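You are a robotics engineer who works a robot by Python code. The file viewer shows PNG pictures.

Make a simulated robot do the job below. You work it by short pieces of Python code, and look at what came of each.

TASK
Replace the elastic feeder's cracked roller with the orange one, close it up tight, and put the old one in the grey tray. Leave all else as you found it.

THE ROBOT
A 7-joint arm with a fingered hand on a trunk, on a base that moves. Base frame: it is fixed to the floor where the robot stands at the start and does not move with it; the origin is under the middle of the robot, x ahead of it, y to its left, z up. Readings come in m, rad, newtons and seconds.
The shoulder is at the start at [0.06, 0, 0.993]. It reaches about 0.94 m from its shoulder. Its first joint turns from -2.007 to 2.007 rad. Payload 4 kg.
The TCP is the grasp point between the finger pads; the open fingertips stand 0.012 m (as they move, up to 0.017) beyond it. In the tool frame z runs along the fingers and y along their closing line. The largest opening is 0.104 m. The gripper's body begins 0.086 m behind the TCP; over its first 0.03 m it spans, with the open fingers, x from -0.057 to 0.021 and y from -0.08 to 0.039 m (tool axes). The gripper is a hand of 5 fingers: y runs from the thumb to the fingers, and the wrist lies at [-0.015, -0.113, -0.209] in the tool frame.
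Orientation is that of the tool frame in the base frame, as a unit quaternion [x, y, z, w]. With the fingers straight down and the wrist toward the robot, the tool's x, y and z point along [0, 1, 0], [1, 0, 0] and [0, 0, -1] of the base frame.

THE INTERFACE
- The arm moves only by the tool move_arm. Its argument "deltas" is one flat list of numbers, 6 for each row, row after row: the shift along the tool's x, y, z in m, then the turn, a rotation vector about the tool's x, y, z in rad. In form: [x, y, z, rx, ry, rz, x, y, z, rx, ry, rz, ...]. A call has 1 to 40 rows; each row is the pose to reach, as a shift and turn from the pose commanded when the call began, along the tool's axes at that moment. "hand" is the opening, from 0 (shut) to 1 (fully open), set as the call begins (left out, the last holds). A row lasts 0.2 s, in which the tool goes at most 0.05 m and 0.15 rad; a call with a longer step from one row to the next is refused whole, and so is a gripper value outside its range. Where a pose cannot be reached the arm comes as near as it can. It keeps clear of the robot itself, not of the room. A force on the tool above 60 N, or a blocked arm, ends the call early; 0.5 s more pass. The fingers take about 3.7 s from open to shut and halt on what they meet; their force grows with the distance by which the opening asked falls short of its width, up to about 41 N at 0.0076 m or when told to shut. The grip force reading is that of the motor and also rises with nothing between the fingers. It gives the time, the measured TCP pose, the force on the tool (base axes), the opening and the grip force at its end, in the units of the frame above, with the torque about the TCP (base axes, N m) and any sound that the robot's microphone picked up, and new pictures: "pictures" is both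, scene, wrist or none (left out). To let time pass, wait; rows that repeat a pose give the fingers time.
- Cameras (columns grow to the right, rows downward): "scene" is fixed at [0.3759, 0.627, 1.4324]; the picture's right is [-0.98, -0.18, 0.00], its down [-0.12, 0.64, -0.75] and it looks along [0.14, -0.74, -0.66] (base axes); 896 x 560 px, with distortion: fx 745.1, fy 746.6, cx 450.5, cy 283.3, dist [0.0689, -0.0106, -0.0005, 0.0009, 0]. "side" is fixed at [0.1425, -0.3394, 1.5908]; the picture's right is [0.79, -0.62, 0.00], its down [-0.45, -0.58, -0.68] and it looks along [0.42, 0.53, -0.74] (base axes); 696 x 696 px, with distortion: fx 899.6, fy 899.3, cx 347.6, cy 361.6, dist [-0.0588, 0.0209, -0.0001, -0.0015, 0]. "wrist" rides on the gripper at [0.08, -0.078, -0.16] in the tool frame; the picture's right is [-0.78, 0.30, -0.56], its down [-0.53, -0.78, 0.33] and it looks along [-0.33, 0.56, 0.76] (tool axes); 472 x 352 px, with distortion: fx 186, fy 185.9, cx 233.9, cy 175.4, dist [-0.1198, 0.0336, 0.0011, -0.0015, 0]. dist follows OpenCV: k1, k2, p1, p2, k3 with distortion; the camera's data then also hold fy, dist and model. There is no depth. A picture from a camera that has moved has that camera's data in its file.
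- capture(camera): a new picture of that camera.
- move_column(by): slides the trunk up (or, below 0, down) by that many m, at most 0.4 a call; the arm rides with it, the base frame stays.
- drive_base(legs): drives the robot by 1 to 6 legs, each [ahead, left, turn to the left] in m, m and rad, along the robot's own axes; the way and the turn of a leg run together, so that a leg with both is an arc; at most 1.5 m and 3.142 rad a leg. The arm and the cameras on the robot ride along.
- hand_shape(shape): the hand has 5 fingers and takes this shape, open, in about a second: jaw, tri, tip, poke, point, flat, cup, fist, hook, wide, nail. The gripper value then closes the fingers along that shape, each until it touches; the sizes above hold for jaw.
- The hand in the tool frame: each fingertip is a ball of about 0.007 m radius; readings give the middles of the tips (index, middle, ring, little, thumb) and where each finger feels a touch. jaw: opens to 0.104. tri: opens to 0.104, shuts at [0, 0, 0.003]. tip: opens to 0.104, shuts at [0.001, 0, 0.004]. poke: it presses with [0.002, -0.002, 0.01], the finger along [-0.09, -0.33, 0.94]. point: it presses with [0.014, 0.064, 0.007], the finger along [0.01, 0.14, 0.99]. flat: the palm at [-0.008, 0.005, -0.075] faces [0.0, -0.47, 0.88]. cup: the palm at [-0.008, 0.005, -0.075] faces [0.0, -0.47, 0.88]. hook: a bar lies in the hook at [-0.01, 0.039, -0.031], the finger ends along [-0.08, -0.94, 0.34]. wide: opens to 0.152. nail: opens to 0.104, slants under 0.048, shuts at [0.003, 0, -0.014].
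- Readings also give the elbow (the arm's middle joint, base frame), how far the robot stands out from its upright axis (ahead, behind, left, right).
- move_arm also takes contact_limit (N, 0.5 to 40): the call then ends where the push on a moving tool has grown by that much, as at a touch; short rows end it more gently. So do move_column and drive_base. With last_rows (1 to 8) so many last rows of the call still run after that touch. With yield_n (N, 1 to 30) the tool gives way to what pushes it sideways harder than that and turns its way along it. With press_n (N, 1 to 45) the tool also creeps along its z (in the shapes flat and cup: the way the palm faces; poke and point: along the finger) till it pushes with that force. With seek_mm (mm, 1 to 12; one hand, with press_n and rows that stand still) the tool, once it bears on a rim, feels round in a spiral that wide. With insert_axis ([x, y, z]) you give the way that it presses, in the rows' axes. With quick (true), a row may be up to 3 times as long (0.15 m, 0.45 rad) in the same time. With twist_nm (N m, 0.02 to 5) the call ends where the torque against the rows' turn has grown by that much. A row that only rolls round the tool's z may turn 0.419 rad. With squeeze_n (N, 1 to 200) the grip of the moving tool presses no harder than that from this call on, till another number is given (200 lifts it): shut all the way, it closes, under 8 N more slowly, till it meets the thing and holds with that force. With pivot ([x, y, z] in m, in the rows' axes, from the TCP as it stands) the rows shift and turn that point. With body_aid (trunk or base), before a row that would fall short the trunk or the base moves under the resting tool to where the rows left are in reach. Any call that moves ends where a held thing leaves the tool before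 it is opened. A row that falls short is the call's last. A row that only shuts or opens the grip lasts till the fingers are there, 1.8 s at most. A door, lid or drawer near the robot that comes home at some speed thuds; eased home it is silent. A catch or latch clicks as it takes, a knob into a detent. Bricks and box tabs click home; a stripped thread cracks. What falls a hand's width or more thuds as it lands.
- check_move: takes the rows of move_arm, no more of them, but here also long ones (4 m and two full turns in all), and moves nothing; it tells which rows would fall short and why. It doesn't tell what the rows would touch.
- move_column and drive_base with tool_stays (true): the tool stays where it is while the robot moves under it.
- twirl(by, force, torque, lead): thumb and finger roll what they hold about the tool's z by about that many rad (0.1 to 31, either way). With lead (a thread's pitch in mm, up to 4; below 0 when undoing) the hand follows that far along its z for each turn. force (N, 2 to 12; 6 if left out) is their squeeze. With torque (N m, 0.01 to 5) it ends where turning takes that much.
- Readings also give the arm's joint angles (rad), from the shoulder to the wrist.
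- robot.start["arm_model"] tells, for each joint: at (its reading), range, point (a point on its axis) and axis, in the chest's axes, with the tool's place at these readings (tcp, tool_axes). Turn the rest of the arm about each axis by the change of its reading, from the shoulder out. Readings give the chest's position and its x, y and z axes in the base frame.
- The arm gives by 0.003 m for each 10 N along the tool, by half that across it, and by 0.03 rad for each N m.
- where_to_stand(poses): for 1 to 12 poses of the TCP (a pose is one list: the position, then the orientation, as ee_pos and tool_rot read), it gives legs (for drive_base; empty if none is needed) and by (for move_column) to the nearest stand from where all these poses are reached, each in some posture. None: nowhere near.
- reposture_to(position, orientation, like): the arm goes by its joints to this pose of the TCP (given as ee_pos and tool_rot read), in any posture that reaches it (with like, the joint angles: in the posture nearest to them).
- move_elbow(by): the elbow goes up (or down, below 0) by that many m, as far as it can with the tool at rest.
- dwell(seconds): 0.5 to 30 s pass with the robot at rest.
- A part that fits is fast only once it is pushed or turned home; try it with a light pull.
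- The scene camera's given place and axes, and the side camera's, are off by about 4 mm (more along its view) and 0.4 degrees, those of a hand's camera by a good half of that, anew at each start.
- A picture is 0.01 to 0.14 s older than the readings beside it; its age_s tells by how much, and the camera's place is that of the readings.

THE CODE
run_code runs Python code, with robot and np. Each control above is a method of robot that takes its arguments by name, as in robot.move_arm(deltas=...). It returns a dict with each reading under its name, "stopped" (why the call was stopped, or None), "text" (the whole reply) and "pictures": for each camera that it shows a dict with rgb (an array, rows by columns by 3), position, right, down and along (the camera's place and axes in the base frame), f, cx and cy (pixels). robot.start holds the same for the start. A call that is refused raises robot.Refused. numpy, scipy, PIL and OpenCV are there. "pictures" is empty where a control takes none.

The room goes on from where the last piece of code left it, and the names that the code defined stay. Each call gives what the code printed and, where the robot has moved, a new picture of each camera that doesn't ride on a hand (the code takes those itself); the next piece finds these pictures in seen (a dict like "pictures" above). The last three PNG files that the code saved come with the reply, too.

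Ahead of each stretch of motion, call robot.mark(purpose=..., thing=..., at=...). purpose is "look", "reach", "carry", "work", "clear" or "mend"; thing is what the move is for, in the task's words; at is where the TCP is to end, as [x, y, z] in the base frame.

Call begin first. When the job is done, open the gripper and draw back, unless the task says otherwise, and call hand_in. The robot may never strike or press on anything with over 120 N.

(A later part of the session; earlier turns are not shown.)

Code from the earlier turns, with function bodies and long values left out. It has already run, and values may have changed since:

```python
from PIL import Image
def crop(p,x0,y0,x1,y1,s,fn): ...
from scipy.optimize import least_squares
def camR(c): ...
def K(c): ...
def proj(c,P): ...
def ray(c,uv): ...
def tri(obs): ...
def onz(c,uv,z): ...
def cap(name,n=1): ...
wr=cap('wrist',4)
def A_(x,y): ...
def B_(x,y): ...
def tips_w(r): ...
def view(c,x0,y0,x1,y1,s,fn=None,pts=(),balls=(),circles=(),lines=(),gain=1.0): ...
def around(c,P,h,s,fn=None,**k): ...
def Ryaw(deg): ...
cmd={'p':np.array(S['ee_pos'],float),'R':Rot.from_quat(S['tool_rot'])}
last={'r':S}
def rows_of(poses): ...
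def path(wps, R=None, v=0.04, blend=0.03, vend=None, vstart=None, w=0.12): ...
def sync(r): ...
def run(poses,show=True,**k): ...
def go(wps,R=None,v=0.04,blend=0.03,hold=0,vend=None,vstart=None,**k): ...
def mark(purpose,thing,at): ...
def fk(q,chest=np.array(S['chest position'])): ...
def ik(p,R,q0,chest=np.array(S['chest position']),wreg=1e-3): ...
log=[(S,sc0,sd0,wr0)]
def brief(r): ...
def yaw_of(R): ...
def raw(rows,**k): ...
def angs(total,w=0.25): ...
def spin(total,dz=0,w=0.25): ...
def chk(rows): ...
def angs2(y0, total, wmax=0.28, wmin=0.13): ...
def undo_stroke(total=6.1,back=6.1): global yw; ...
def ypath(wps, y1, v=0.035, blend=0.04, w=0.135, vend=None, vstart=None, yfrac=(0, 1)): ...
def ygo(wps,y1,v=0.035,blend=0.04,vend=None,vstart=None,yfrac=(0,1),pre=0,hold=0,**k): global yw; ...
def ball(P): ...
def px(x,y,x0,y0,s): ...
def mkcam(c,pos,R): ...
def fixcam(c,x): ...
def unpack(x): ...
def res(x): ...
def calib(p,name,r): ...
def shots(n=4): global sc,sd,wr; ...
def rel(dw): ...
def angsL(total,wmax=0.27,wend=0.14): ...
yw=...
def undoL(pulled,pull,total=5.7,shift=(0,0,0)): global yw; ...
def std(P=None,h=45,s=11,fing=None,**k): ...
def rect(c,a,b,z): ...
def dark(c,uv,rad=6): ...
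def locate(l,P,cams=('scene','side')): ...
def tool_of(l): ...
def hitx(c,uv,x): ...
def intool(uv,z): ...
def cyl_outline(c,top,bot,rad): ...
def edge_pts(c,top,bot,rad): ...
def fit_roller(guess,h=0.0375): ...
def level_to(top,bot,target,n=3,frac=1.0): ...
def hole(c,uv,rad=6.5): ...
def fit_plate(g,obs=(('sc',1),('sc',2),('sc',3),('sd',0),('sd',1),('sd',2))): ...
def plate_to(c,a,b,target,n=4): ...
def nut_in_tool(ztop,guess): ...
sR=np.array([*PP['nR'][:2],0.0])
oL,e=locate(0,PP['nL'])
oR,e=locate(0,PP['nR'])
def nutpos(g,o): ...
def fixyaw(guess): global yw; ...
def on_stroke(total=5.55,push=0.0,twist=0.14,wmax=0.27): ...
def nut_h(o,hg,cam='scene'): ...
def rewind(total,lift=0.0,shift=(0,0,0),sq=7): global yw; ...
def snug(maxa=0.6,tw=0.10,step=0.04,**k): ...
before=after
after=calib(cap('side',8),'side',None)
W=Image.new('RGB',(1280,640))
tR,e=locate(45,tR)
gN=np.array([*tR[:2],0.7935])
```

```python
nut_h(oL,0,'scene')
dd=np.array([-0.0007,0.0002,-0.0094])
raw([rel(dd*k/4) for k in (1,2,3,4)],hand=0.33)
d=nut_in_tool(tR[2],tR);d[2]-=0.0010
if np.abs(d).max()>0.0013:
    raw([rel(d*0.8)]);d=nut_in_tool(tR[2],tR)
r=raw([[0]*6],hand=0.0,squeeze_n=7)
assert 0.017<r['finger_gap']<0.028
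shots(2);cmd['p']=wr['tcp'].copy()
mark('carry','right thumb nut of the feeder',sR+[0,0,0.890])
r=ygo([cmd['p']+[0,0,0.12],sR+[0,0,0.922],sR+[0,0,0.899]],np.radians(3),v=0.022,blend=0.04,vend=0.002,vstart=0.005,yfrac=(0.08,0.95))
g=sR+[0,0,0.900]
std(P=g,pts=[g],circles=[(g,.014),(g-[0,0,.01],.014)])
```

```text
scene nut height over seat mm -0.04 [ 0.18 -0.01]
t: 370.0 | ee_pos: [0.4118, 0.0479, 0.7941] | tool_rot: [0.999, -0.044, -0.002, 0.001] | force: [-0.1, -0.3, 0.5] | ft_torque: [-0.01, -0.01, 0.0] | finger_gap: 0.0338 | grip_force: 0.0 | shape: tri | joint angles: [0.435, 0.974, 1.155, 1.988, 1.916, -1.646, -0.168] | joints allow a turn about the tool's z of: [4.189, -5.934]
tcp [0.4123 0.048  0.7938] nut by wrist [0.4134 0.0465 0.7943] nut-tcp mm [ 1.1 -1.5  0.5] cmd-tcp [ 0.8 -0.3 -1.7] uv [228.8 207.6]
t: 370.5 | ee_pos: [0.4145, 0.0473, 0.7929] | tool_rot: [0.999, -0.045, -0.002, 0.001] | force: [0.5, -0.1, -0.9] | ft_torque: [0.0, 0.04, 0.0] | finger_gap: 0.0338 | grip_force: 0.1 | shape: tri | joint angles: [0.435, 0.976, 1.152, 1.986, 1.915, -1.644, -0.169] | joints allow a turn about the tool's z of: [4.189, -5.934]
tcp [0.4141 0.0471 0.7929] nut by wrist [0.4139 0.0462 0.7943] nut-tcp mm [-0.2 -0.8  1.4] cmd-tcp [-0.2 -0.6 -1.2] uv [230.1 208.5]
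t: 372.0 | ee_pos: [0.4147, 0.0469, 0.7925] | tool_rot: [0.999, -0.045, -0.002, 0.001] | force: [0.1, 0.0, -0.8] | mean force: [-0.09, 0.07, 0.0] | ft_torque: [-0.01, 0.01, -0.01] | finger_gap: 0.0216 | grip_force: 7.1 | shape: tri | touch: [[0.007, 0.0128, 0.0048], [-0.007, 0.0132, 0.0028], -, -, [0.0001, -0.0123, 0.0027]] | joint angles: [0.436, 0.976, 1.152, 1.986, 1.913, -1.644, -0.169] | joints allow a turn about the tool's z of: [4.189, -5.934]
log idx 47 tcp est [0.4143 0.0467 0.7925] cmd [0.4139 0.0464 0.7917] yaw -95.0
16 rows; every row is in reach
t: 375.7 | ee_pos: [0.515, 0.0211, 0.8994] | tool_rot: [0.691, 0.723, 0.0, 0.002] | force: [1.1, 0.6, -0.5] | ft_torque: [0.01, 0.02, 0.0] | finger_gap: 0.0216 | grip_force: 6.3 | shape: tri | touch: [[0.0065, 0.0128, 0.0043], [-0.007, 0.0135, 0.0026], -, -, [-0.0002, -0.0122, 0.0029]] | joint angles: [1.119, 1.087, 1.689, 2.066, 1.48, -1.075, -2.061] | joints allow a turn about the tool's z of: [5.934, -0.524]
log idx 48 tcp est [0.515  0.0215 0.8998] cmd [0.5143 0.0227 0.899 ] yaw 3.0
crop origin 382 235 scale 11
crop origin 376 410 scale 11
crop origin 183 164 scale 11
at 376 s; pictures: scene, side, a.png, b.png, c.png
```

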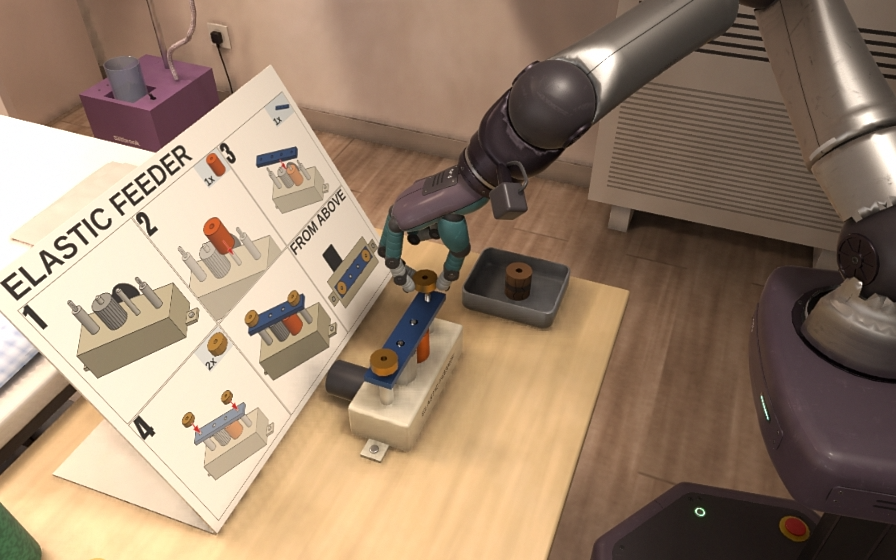

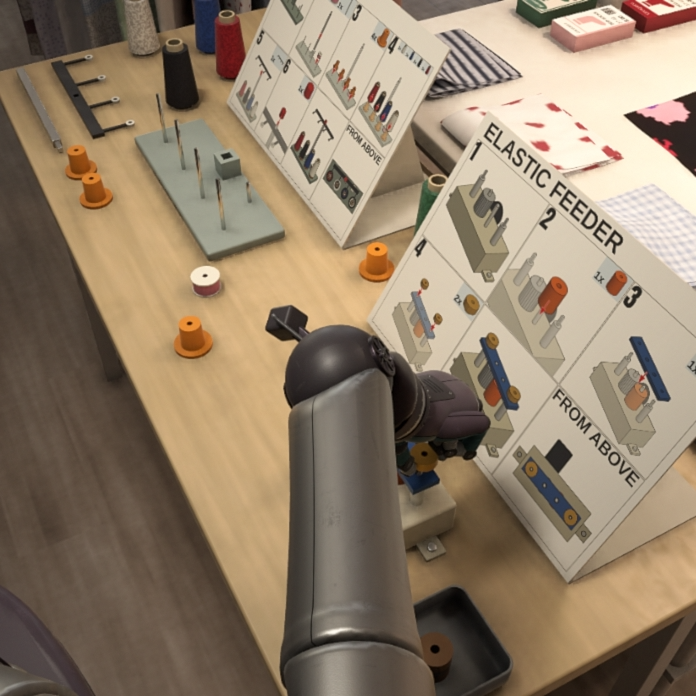

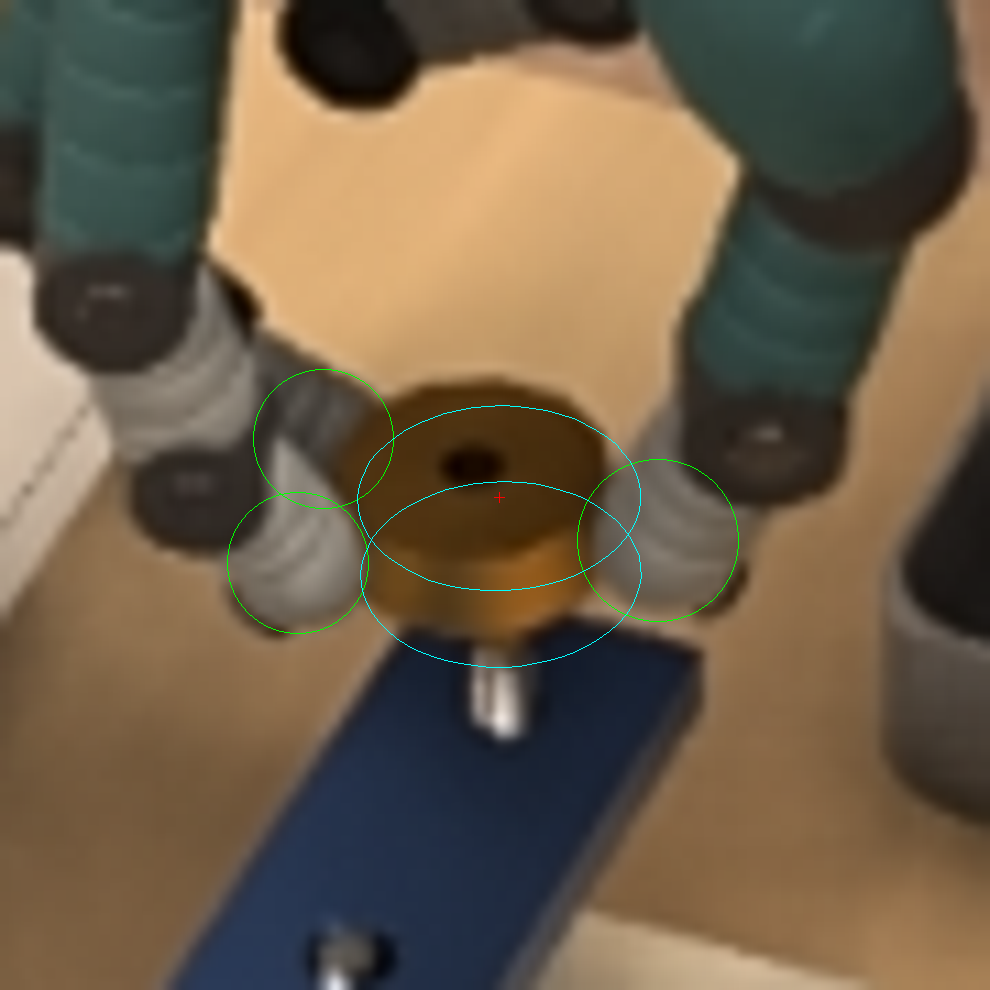

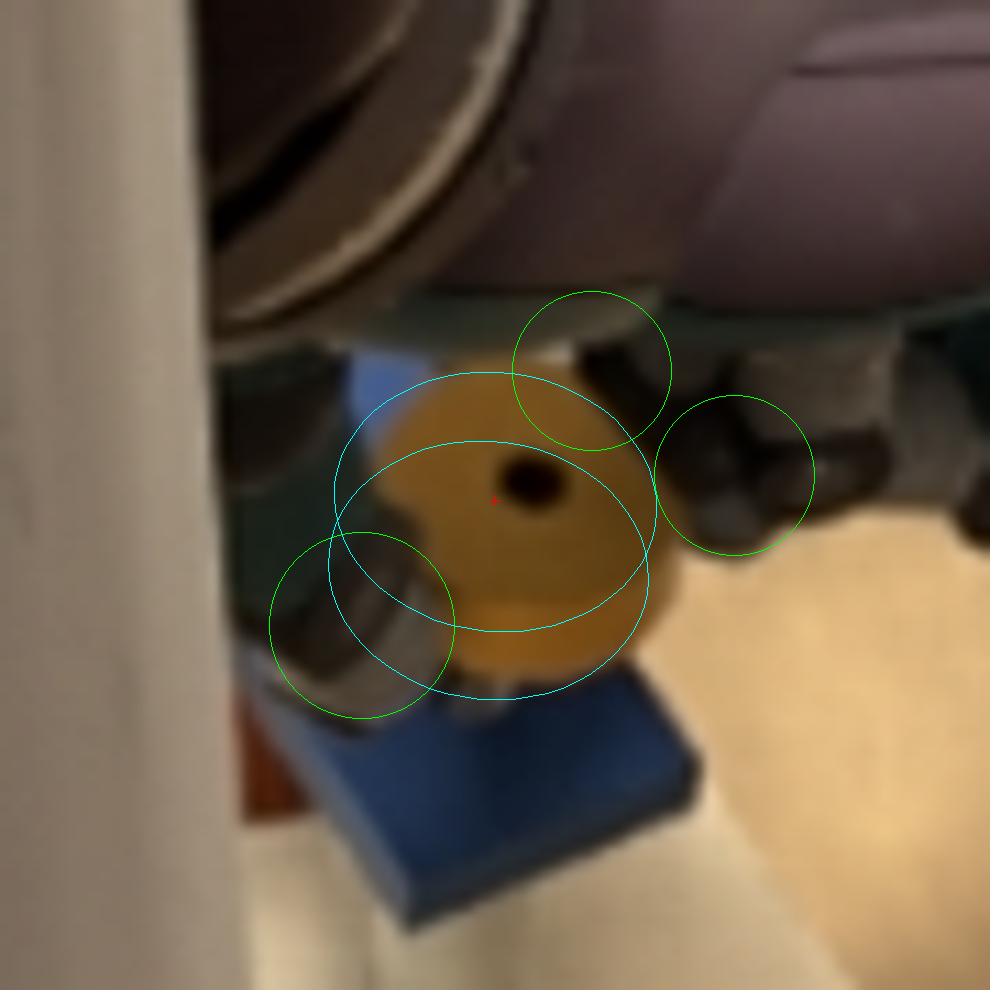

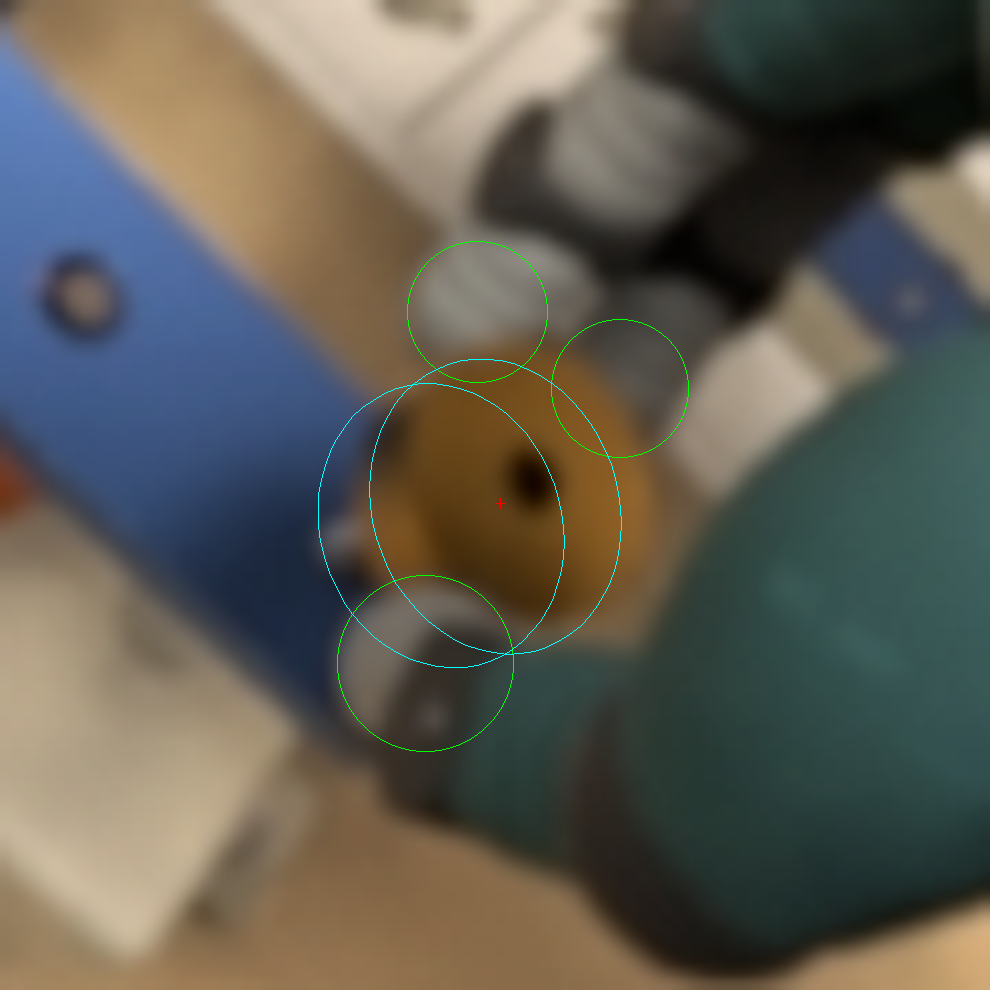

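```python
g=sR+np.array([0,0,0.900])
P=nutpos(g+np.array([0.003,-0.0015,0.002]),oR)
print(P, cmd['p'], yw)
```

```text
nut [0.5172 0.0212 0.902 ] off mm [ 2.99 -1.45 14.72] [array([0.15, 0.09]), array([ 0.16, -0.12])]
[0.51723919 0.02118788 0.90204945] [0.51427057 0.02271816 0.899     ] 0.05235987755983001
at 376 s; pictures: none, as the robot has not moved
```

```python
d=np.array([*oR[:2],0.8970])-P
mark('carry','right thumb nut of the feeder',cmd['p']+d)
r=raw([rel(d*k/3) for k in (1,2,3)])
P2=nutpos(P+d,oR)
std(P=P2-[0,0,0.01],h=0.04)
```

```text
t: 376.6 | ee_pos: [0.5107, 0.0232, 0.8938] | tool_rot: [0.691, 0.723, 0.001, 0.001] | force: [0.0, -0.7, -0.7] | ft_torque: [-0.02, 0.02, -0.02] | finger_gap: 0.0216 | grip_force: 6.6 | shape: tri | touch: [[0.0072, 0.0127, 0.0042], [-0.0073, 0.0148, 0.002], -, -, [-0.0004, -0.0116, 0.0028]] | joint angles: [1.121, 1.091, 1.679, 2.082, 1.464, -1.068, -2.042] | joints allow a turn about the tool's z of: [5.934, -0.524]
nut [0.5145 0.0223 0.8961] off mm [ 0.29 -0.35  8.74] [array([0.11, 0.07]), array([ 0.12, -0.09])]
log idx 49 tcp est [0.5105 0.0226 0.8942] cmd [0.5113 0.0242 0.894 ] yaw 3.0
crop origin 426.96 288.96 scale 11
crop origin 419.96 463.96 scale 11
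crop origin 226.96 207.96 scale 11
at 377 s; pictures: scene, side, a.png, b.png, c.png
```

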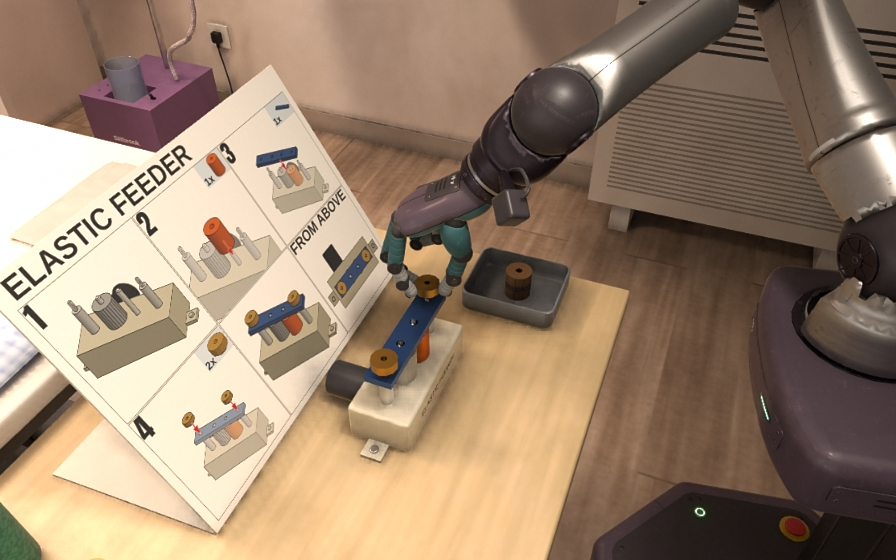

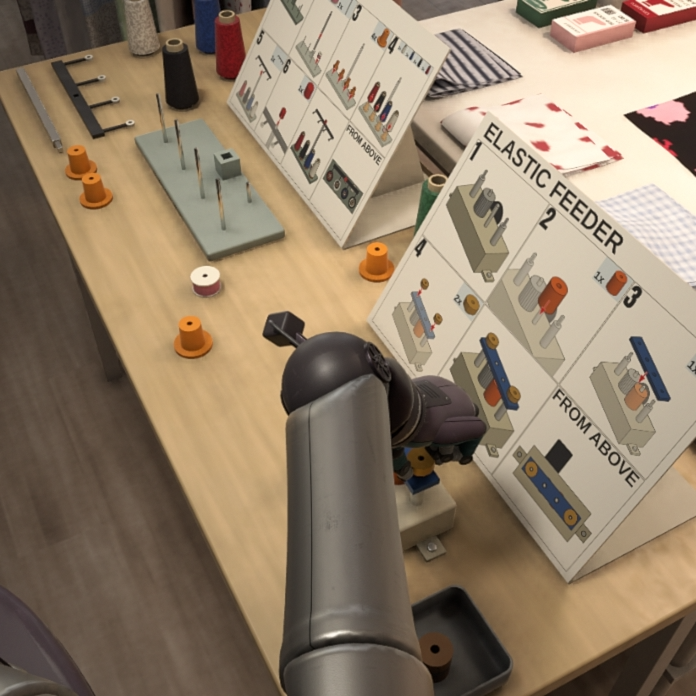

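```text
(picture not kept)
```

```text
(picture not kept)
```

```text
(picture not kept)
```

```python
std(P=P2-np.array([0,0,0.01]))
```

```text
log idx 50 tcp est [0.5105 0.0226 0.8942] cmd [0.5113 0.0242 0.894 ] yaw 3.0
crop origin 382 244 scale 11
crop origin 375 419 scale 11
crop origin 182 163 scale 11
at 377 s; pictures: a.png, b.png, c.png
```

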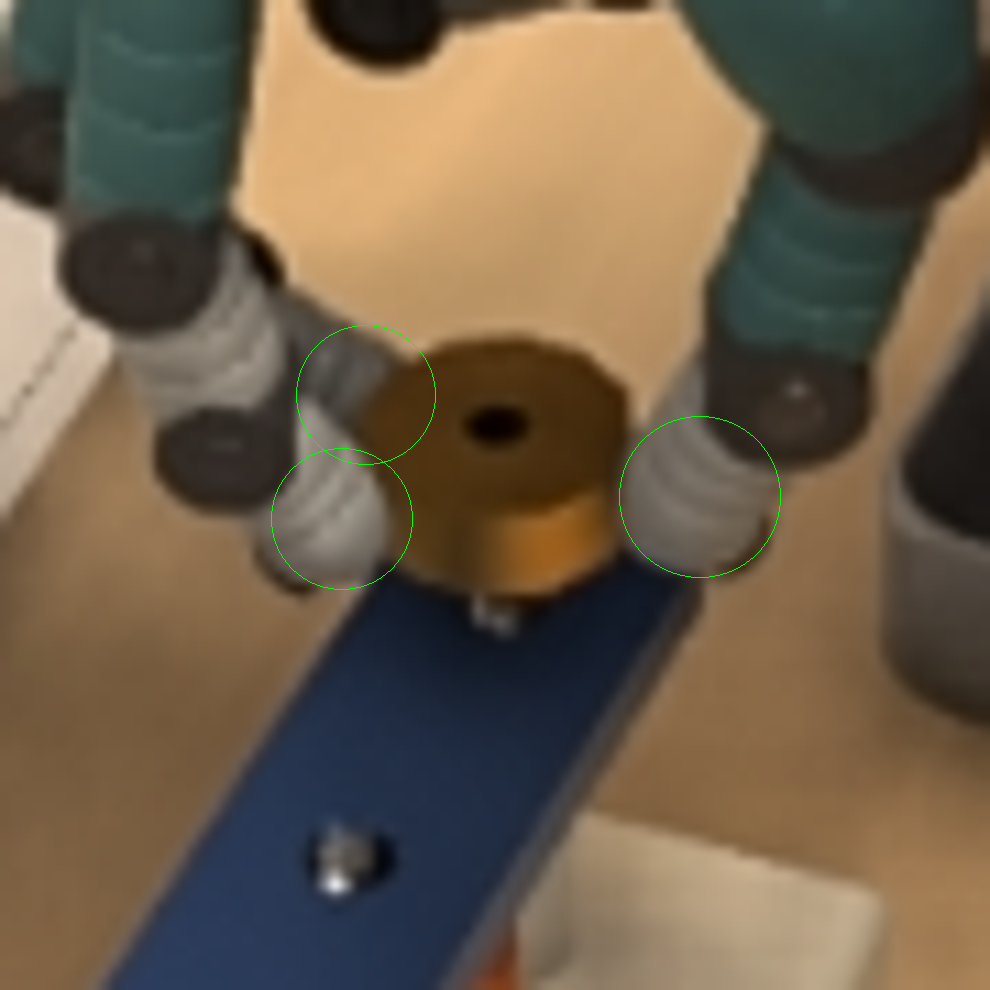

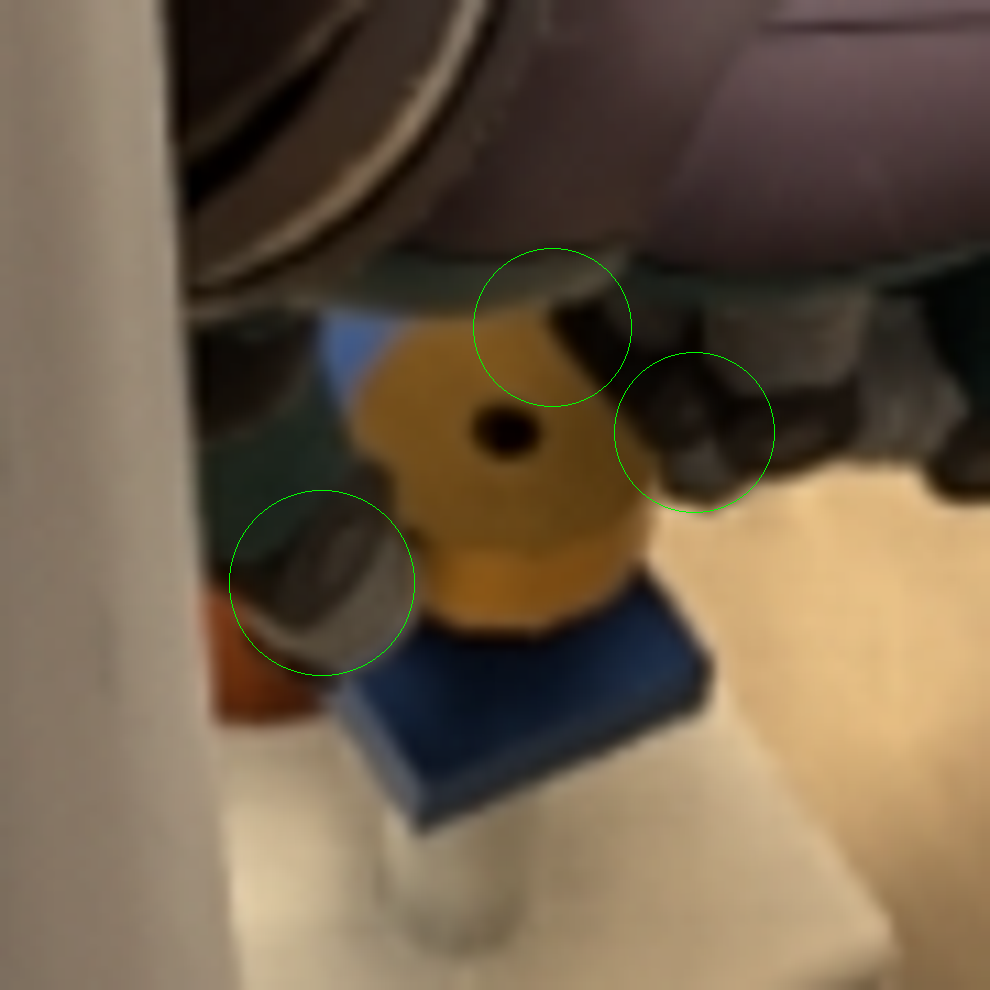

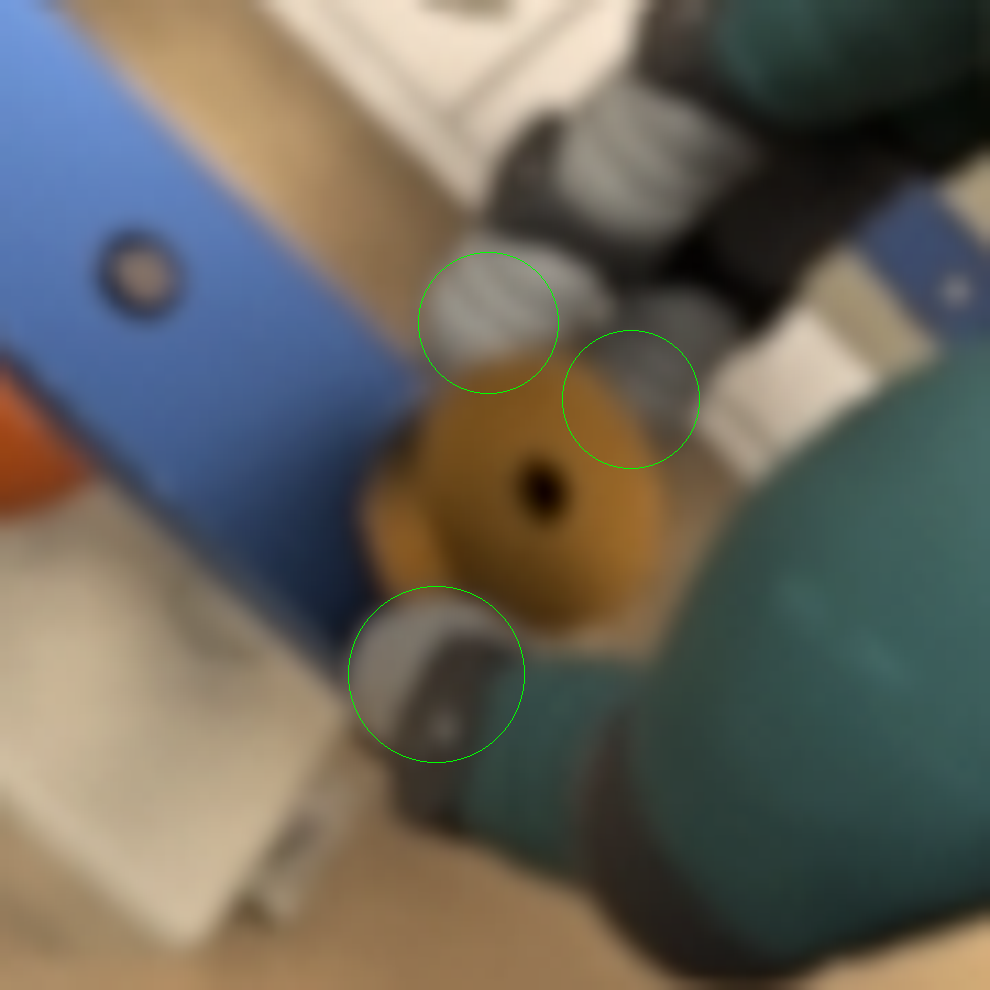

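```python
d_=nut_in_tool(P2[2],P2)
print('in tool mm',(wr['R'].inv().apply(d_)*1e3).round(2))
r=last['r'];print(np.array(r['fingertips']))
def circ3(T):
    T=np.array(T)[:,:2];A=2*(T[1:]-T[0]);b=(T[1:]**2).sum(1)-(T[0]**2).sum();c=np.linalg.solve(A,b);return c,np.linalg.norm(T[0]-c)
for i in (39,40,41,42,43,47,48,49):
    r_=log[i][0];F=np.array(r_['fingertips'])[[0,1,4]]
    s=least_squares(lambda x:np.linalg.norm(F[:,:2]-x[:2],axis=1)-np.array([.007,.007,.008])-x[2],[0,0,.014],x_scale=1e-3)
    print(i,(s.x*1e3).round(2),F[:,2])
```

```text
tcp [0.5105 0.0226 0.8942] nut by wrist [0.5128 0.0224 0.8961] nut-tcp mm [ 2.3 -0.2  1.9] cmd-tcp [ 0.8  1.6 -0.2] uv [230.9 207.3]
in tool mm [-0.28  2.28 -1.89]
[[ 0.0084  0.0184  0.0047]
 [-0.0088  0.019   0.0032]
 [-0.0248 -0.0047 -0.0666]
 [-0.0364 -0.005  -0.0701]
 [ 0.001  -0.0165  0.0036]]
39 [ 1.54  0.1  11.63] [0.0037 0.0036 0.0029]
40 [ 1.22  0.2  11.69] [0.0037 0.0041 0.0029]
41 [ 2.25  0.11 11.53] [0.0038 0.0035 0.0031]
42 [ 0.63  0.32 11.53] [0.0039 0.0036 0.0026]
43 [-0.99 -0.65 11.56] [0.0036 0.004  0.0035]
47 [-0.67  2.62 11.2 ] [0.0047 0.0037 0.0036]
48 [-0.76  2.64 11.22] [0.0047 0.0032 0.0036]
49 [-0.76  2.64 11.22] [0.0047 0.0032 0.0036]
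at 377 s; pictures: none, as the robot has not moved
```

```python
mark('work','right thumb nut of the feeder',cmd['p']+[0,0,-0.006])
r=raw([rel([-0.0003,0.0003,-z]) for z in np.arange(0.0004,0.0068,0.0007)],contact_limit=2.0)
P3=nutpos(oR+[0,0,0.004],oR)
std(P=P3-np.array([0,0,0.007]))
```

```text
t: 378.5 | ee_pos: [0.5097, 0.0243, 0.8925] | tool_rot: [0.691, 0.723, 0.001, 0.001] | force: [1.1, 0.9, -0.3] | ft_torque: [-0.02, -0.03, -0.01] | finger_gap: 0.0216 | grip_force: 6.5 | shape: tri | touch: [[0.0072, 0.0143, 0.0037], [-0.0068, 0.0136, 0.0024], -, -, [-0.0001, -0.0109, 0.0028]] | joint angles: [1.121, 1.091, 1.676, 2.087, 1.461, -1.065, -2.037] | joints allow a turn about the tool's z of: [5.934, -0.524] | stopped in row 7: the force on the tool changed by as much as was asked; the commanded pose now lies on the row's line, as far along as the tool got
nut [0.5139 0.0228 0.894 ] off mm [-0.39  0.12  6.66] [array([0.16, 0.1 ]), array([ 0.17, -0.13])]
log idx 51 tcp est [0.5103 0.0242 0.8923] cmd [0.5097 0.0243 0.8925] yaw 3.0
crop origin 382 244 scale 11
crop origin 374 418 scale 11
crop origin 184 163 scale 11
at 378 s; pictures: scene, side, a.png, b.png, c.png
```

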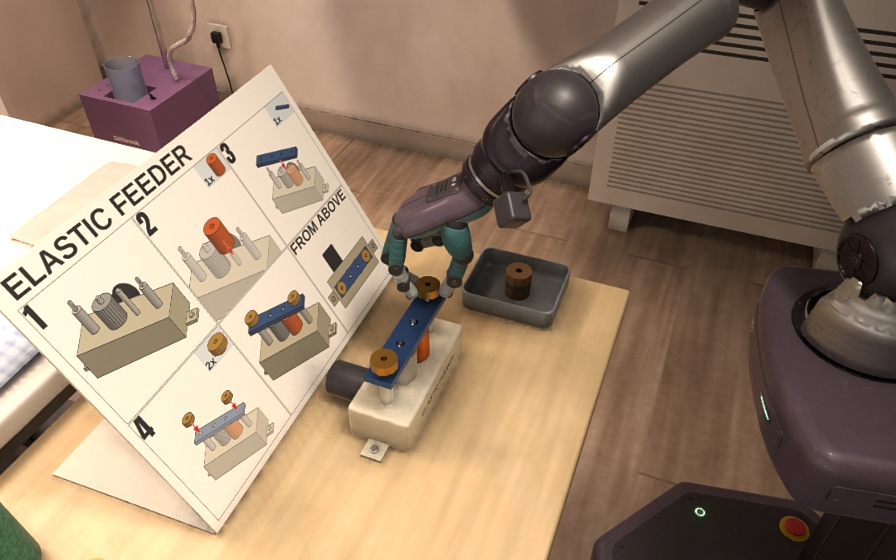

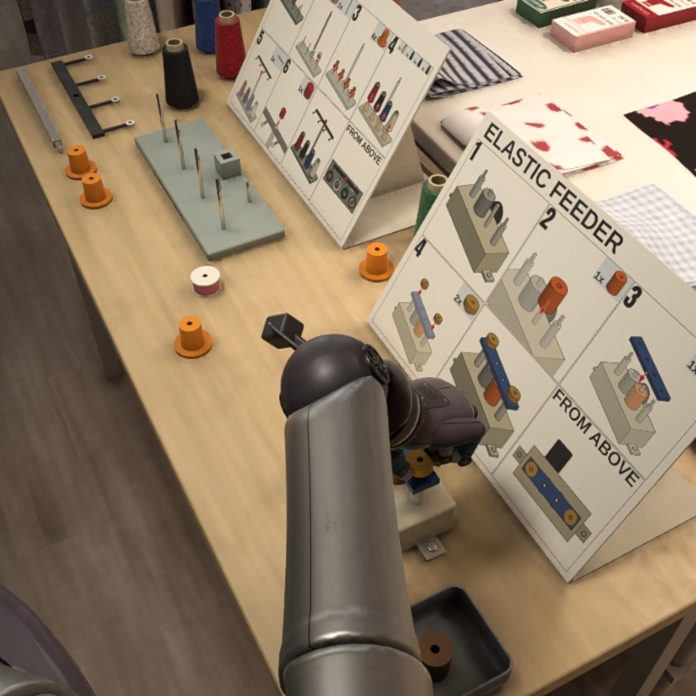

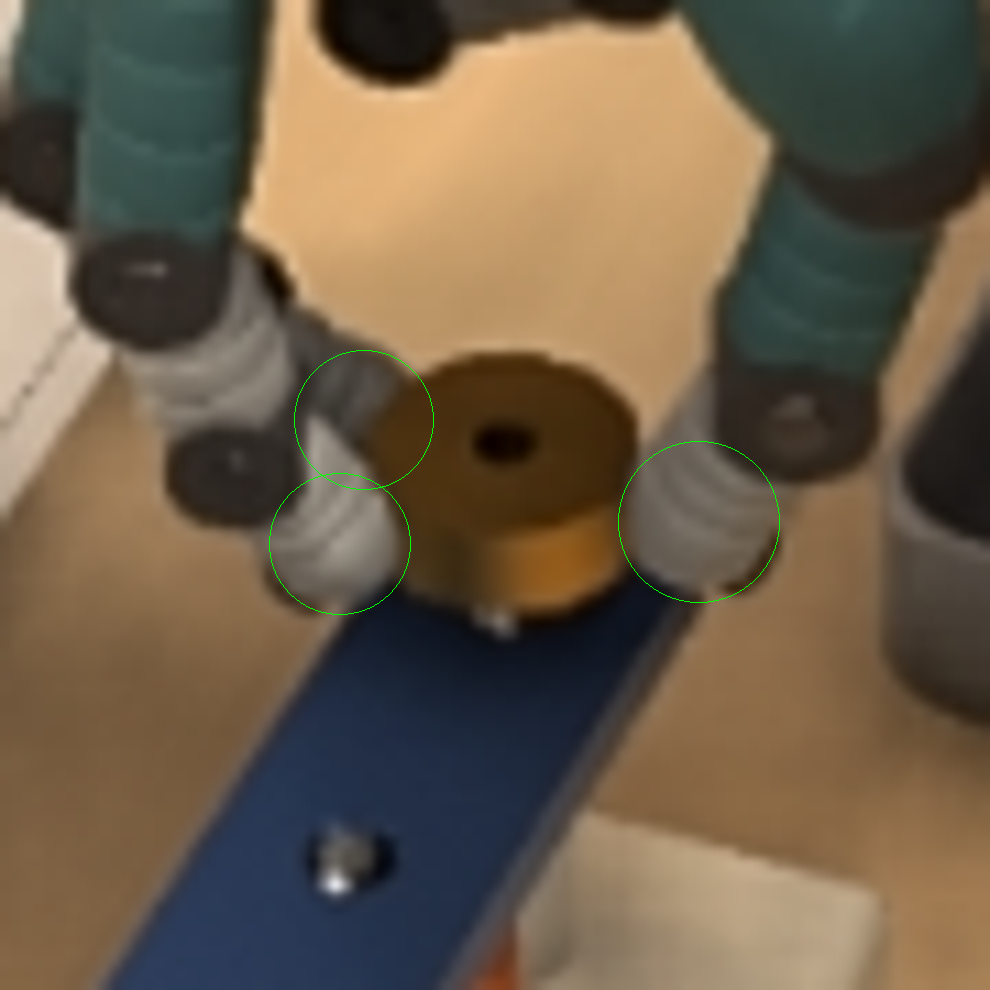

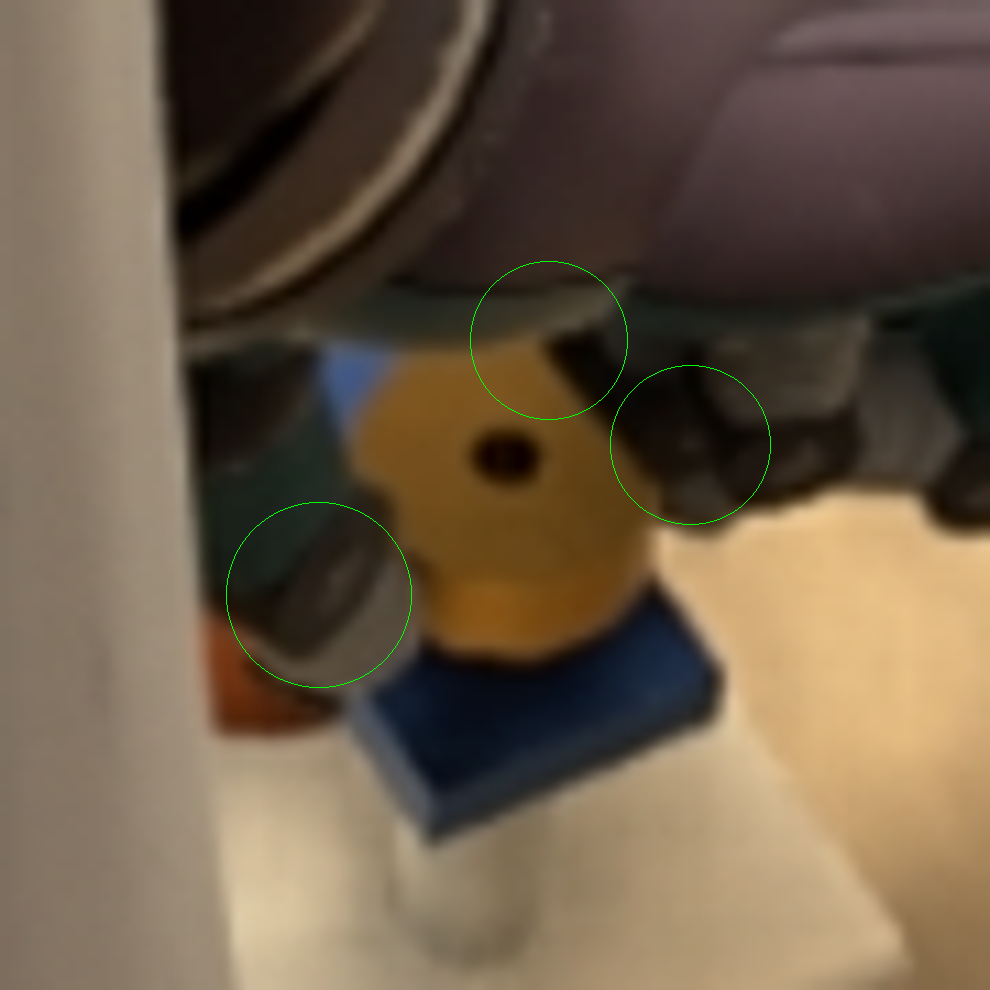

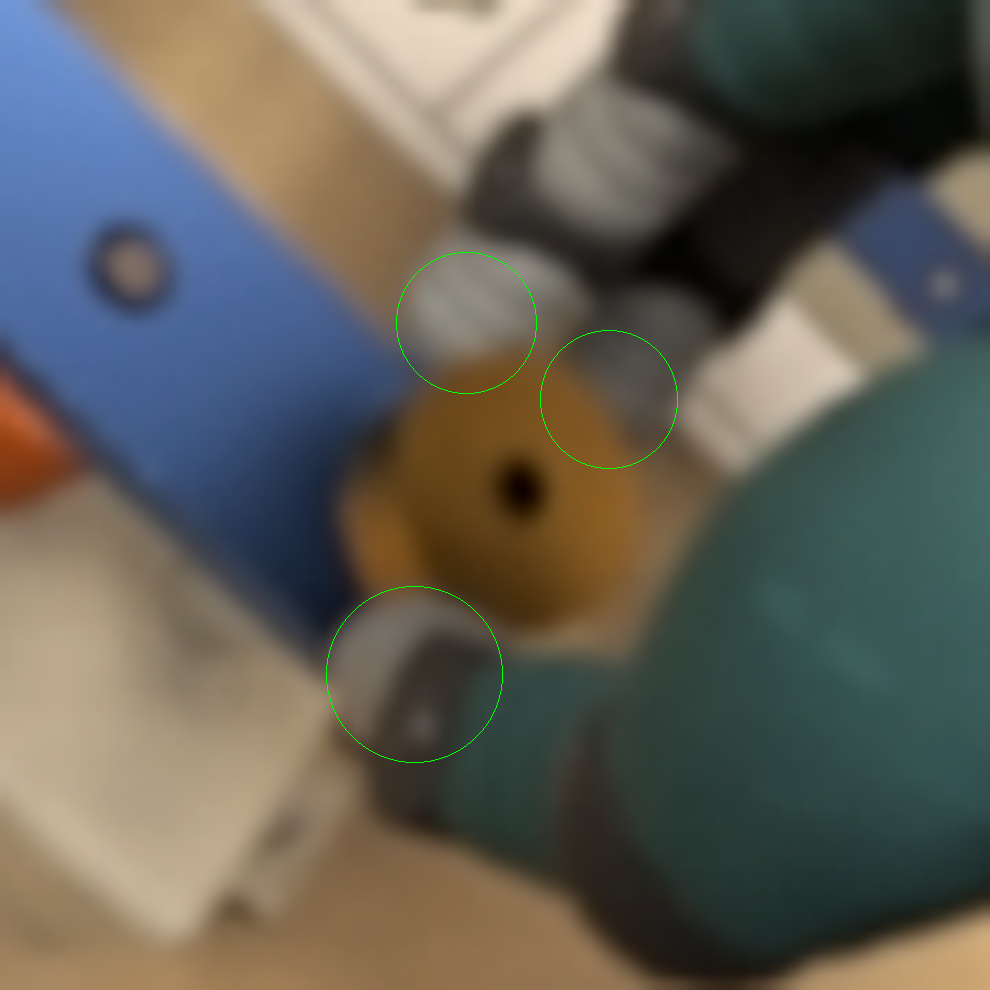

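```python
a0=calib(log[0][1],'scene',None);b0=calib(log[0][2],'side',None)
a1=calib(cap('scene',10),'scene',None);b1=calib(cap('side',10),'side',None)
def pair(c0,c1,fn,g=1.3):
    ims=[]
    for c,Pq in ((c0,oR),(c1,P3)):
        ims.append(around(c,Pq-[0,0,0.006],24,16,None,gain=g,circles=[(Pq,0.0135),(Pq-[0,0,0.011],0.0135)],pts=[Pq],lines=[[sR+[0,0,0.872],sR+[0,0,0.880]]]))
    W=Image.new('RGB',(ims[0].width*2,ims[0].height));W.paste(ims[0],(0,0));W.paste(ims[1],(ims[0].width,0));W.save(fn)
pair(a0,a1,'a.png');pair(b0,b1,'b.png',1.5)
```

```text
crop origin 403 269 scale 16
crop origin 403 264 scale 16
crop origin 395 443 scale 16
crop origin 395 439 scale 16
at 378 s; pictures: a.png, b.png
```

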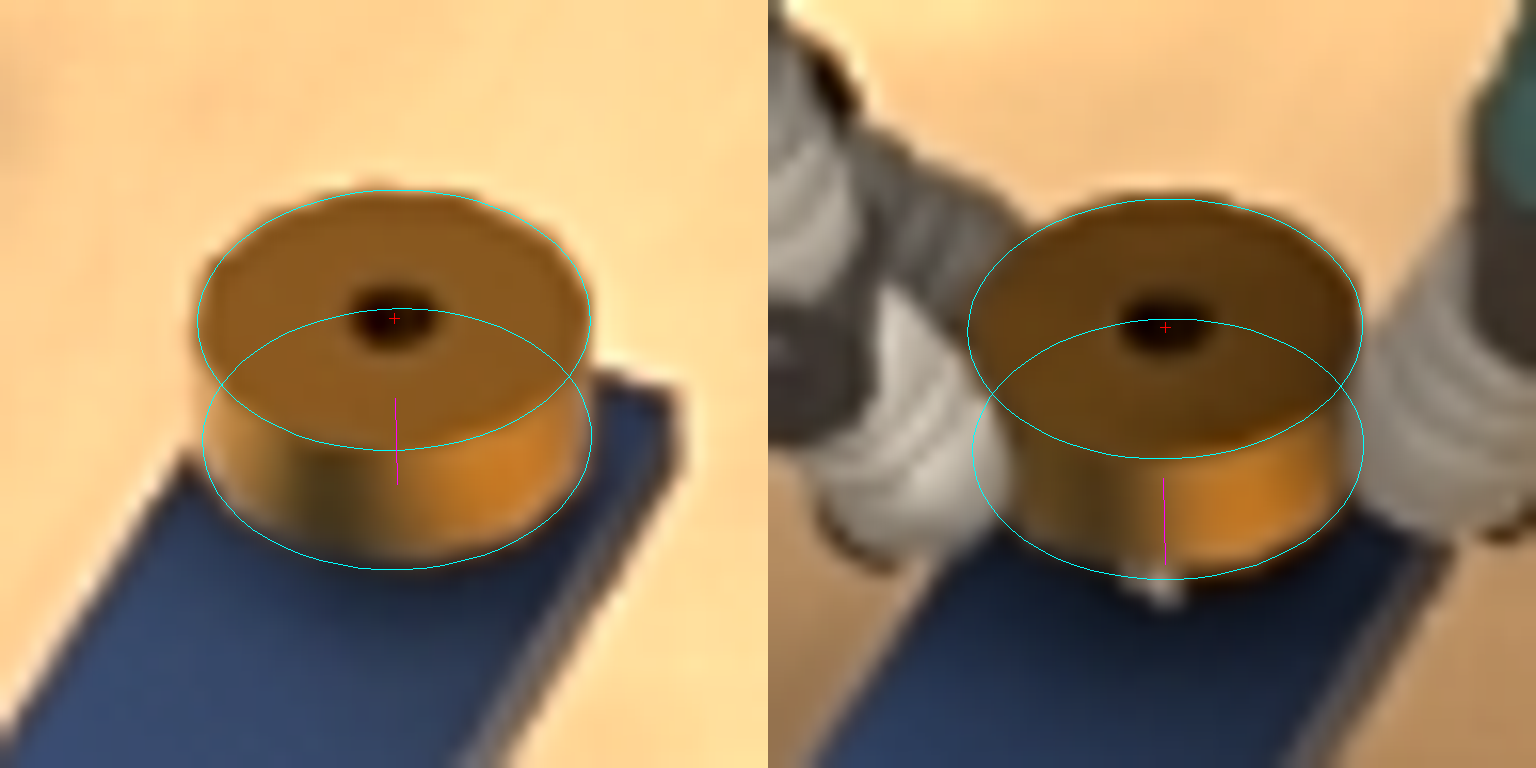

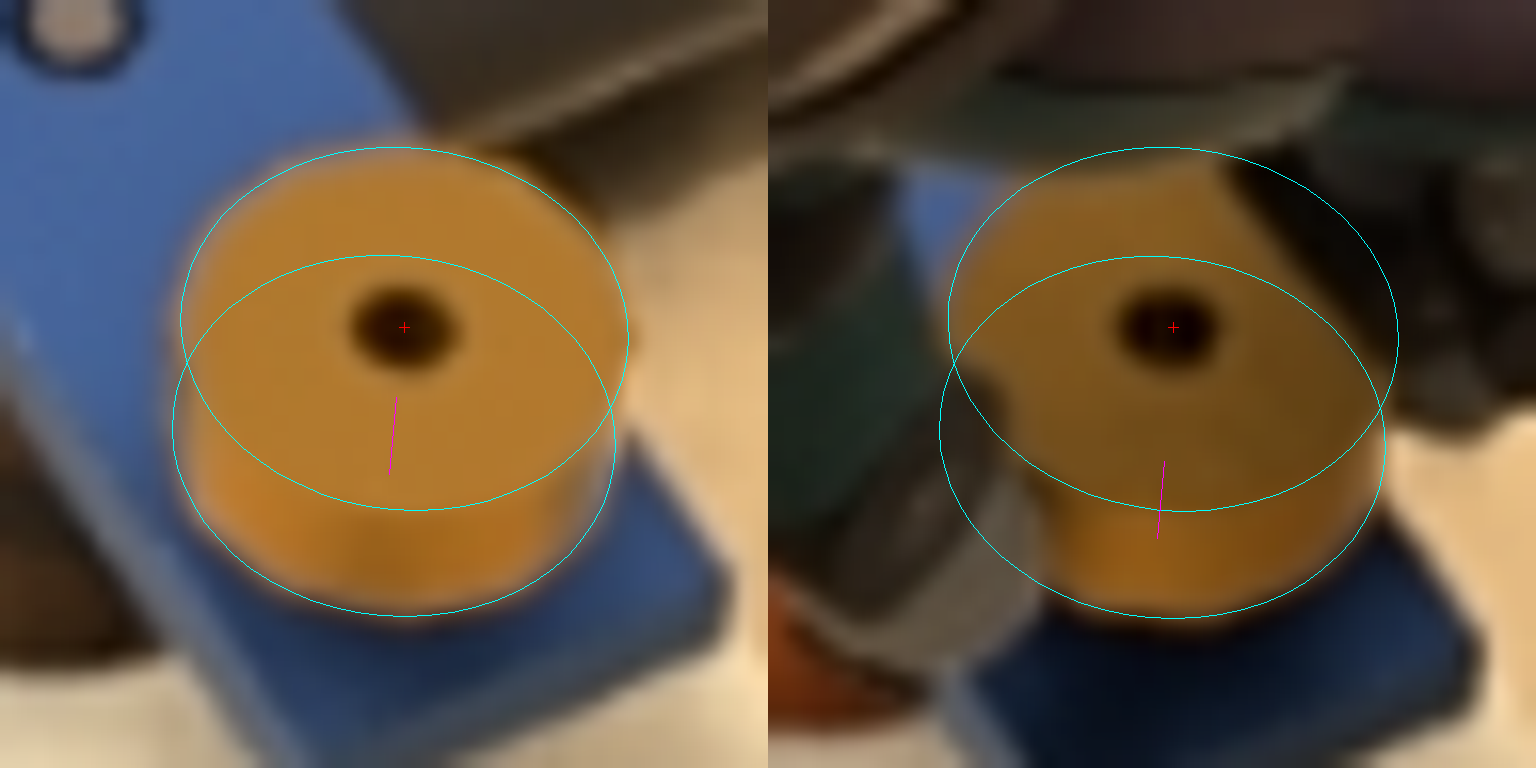

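```python
r=raw([rel([0.0008,-0.0001,-z]) for z in np.arange(0.0002,0.0046,0.0006)],contact_limit=3.0)
P3=nutpos(oR+[0,0,0.004],oR)
a1=calib(cap('scene',10),'scene',None);b1=calib(cap('side',10),'side',None)
pair(a0,a1,'a.png');pair(b0,b1,'b.png',1.5)
```

```text
t: 380.5 | ee_pos: [0.5115, 0.023, 0.8887] | tool_rot: [0.691, 0.723, 0.001, 0.001] | force: [-1.1, 0.6, -0.6] | ft_torque: [0.01, 0.01, -0.01] | finger_gap: 0.021 | grip_force: 7.0 | shape: tri | touch: [[0.007, 0.0119, 0.005], [-0.0065, 0.0129, 0.0032], -, -, [0.0008, -0.0122, 0.0037]] | joint angles: [1.115, 1.094, 1.665, 2.084, 1.452, -1.059, -2.035] | joints allow a turn about the tool's z of: [5.934, -0.524] | stopped in row 7: the force on the tool changed by as much as was asked; the commanded pose now lies on the row's line, as far along as the tool got
nut [0.5144 0.0225 0.8915] off mm [ 0.17 -0.16  4.16] [array([0.12, 0.07]), array([ 0.13, -0.09])]
crop origin 403 269 scale 16
crop origin 403 266 scale 16
crop origin 395 443 scale 16
crop origin 396 440 scale 16
at 380 s; pictures: scene, side, a.png, b.png
```

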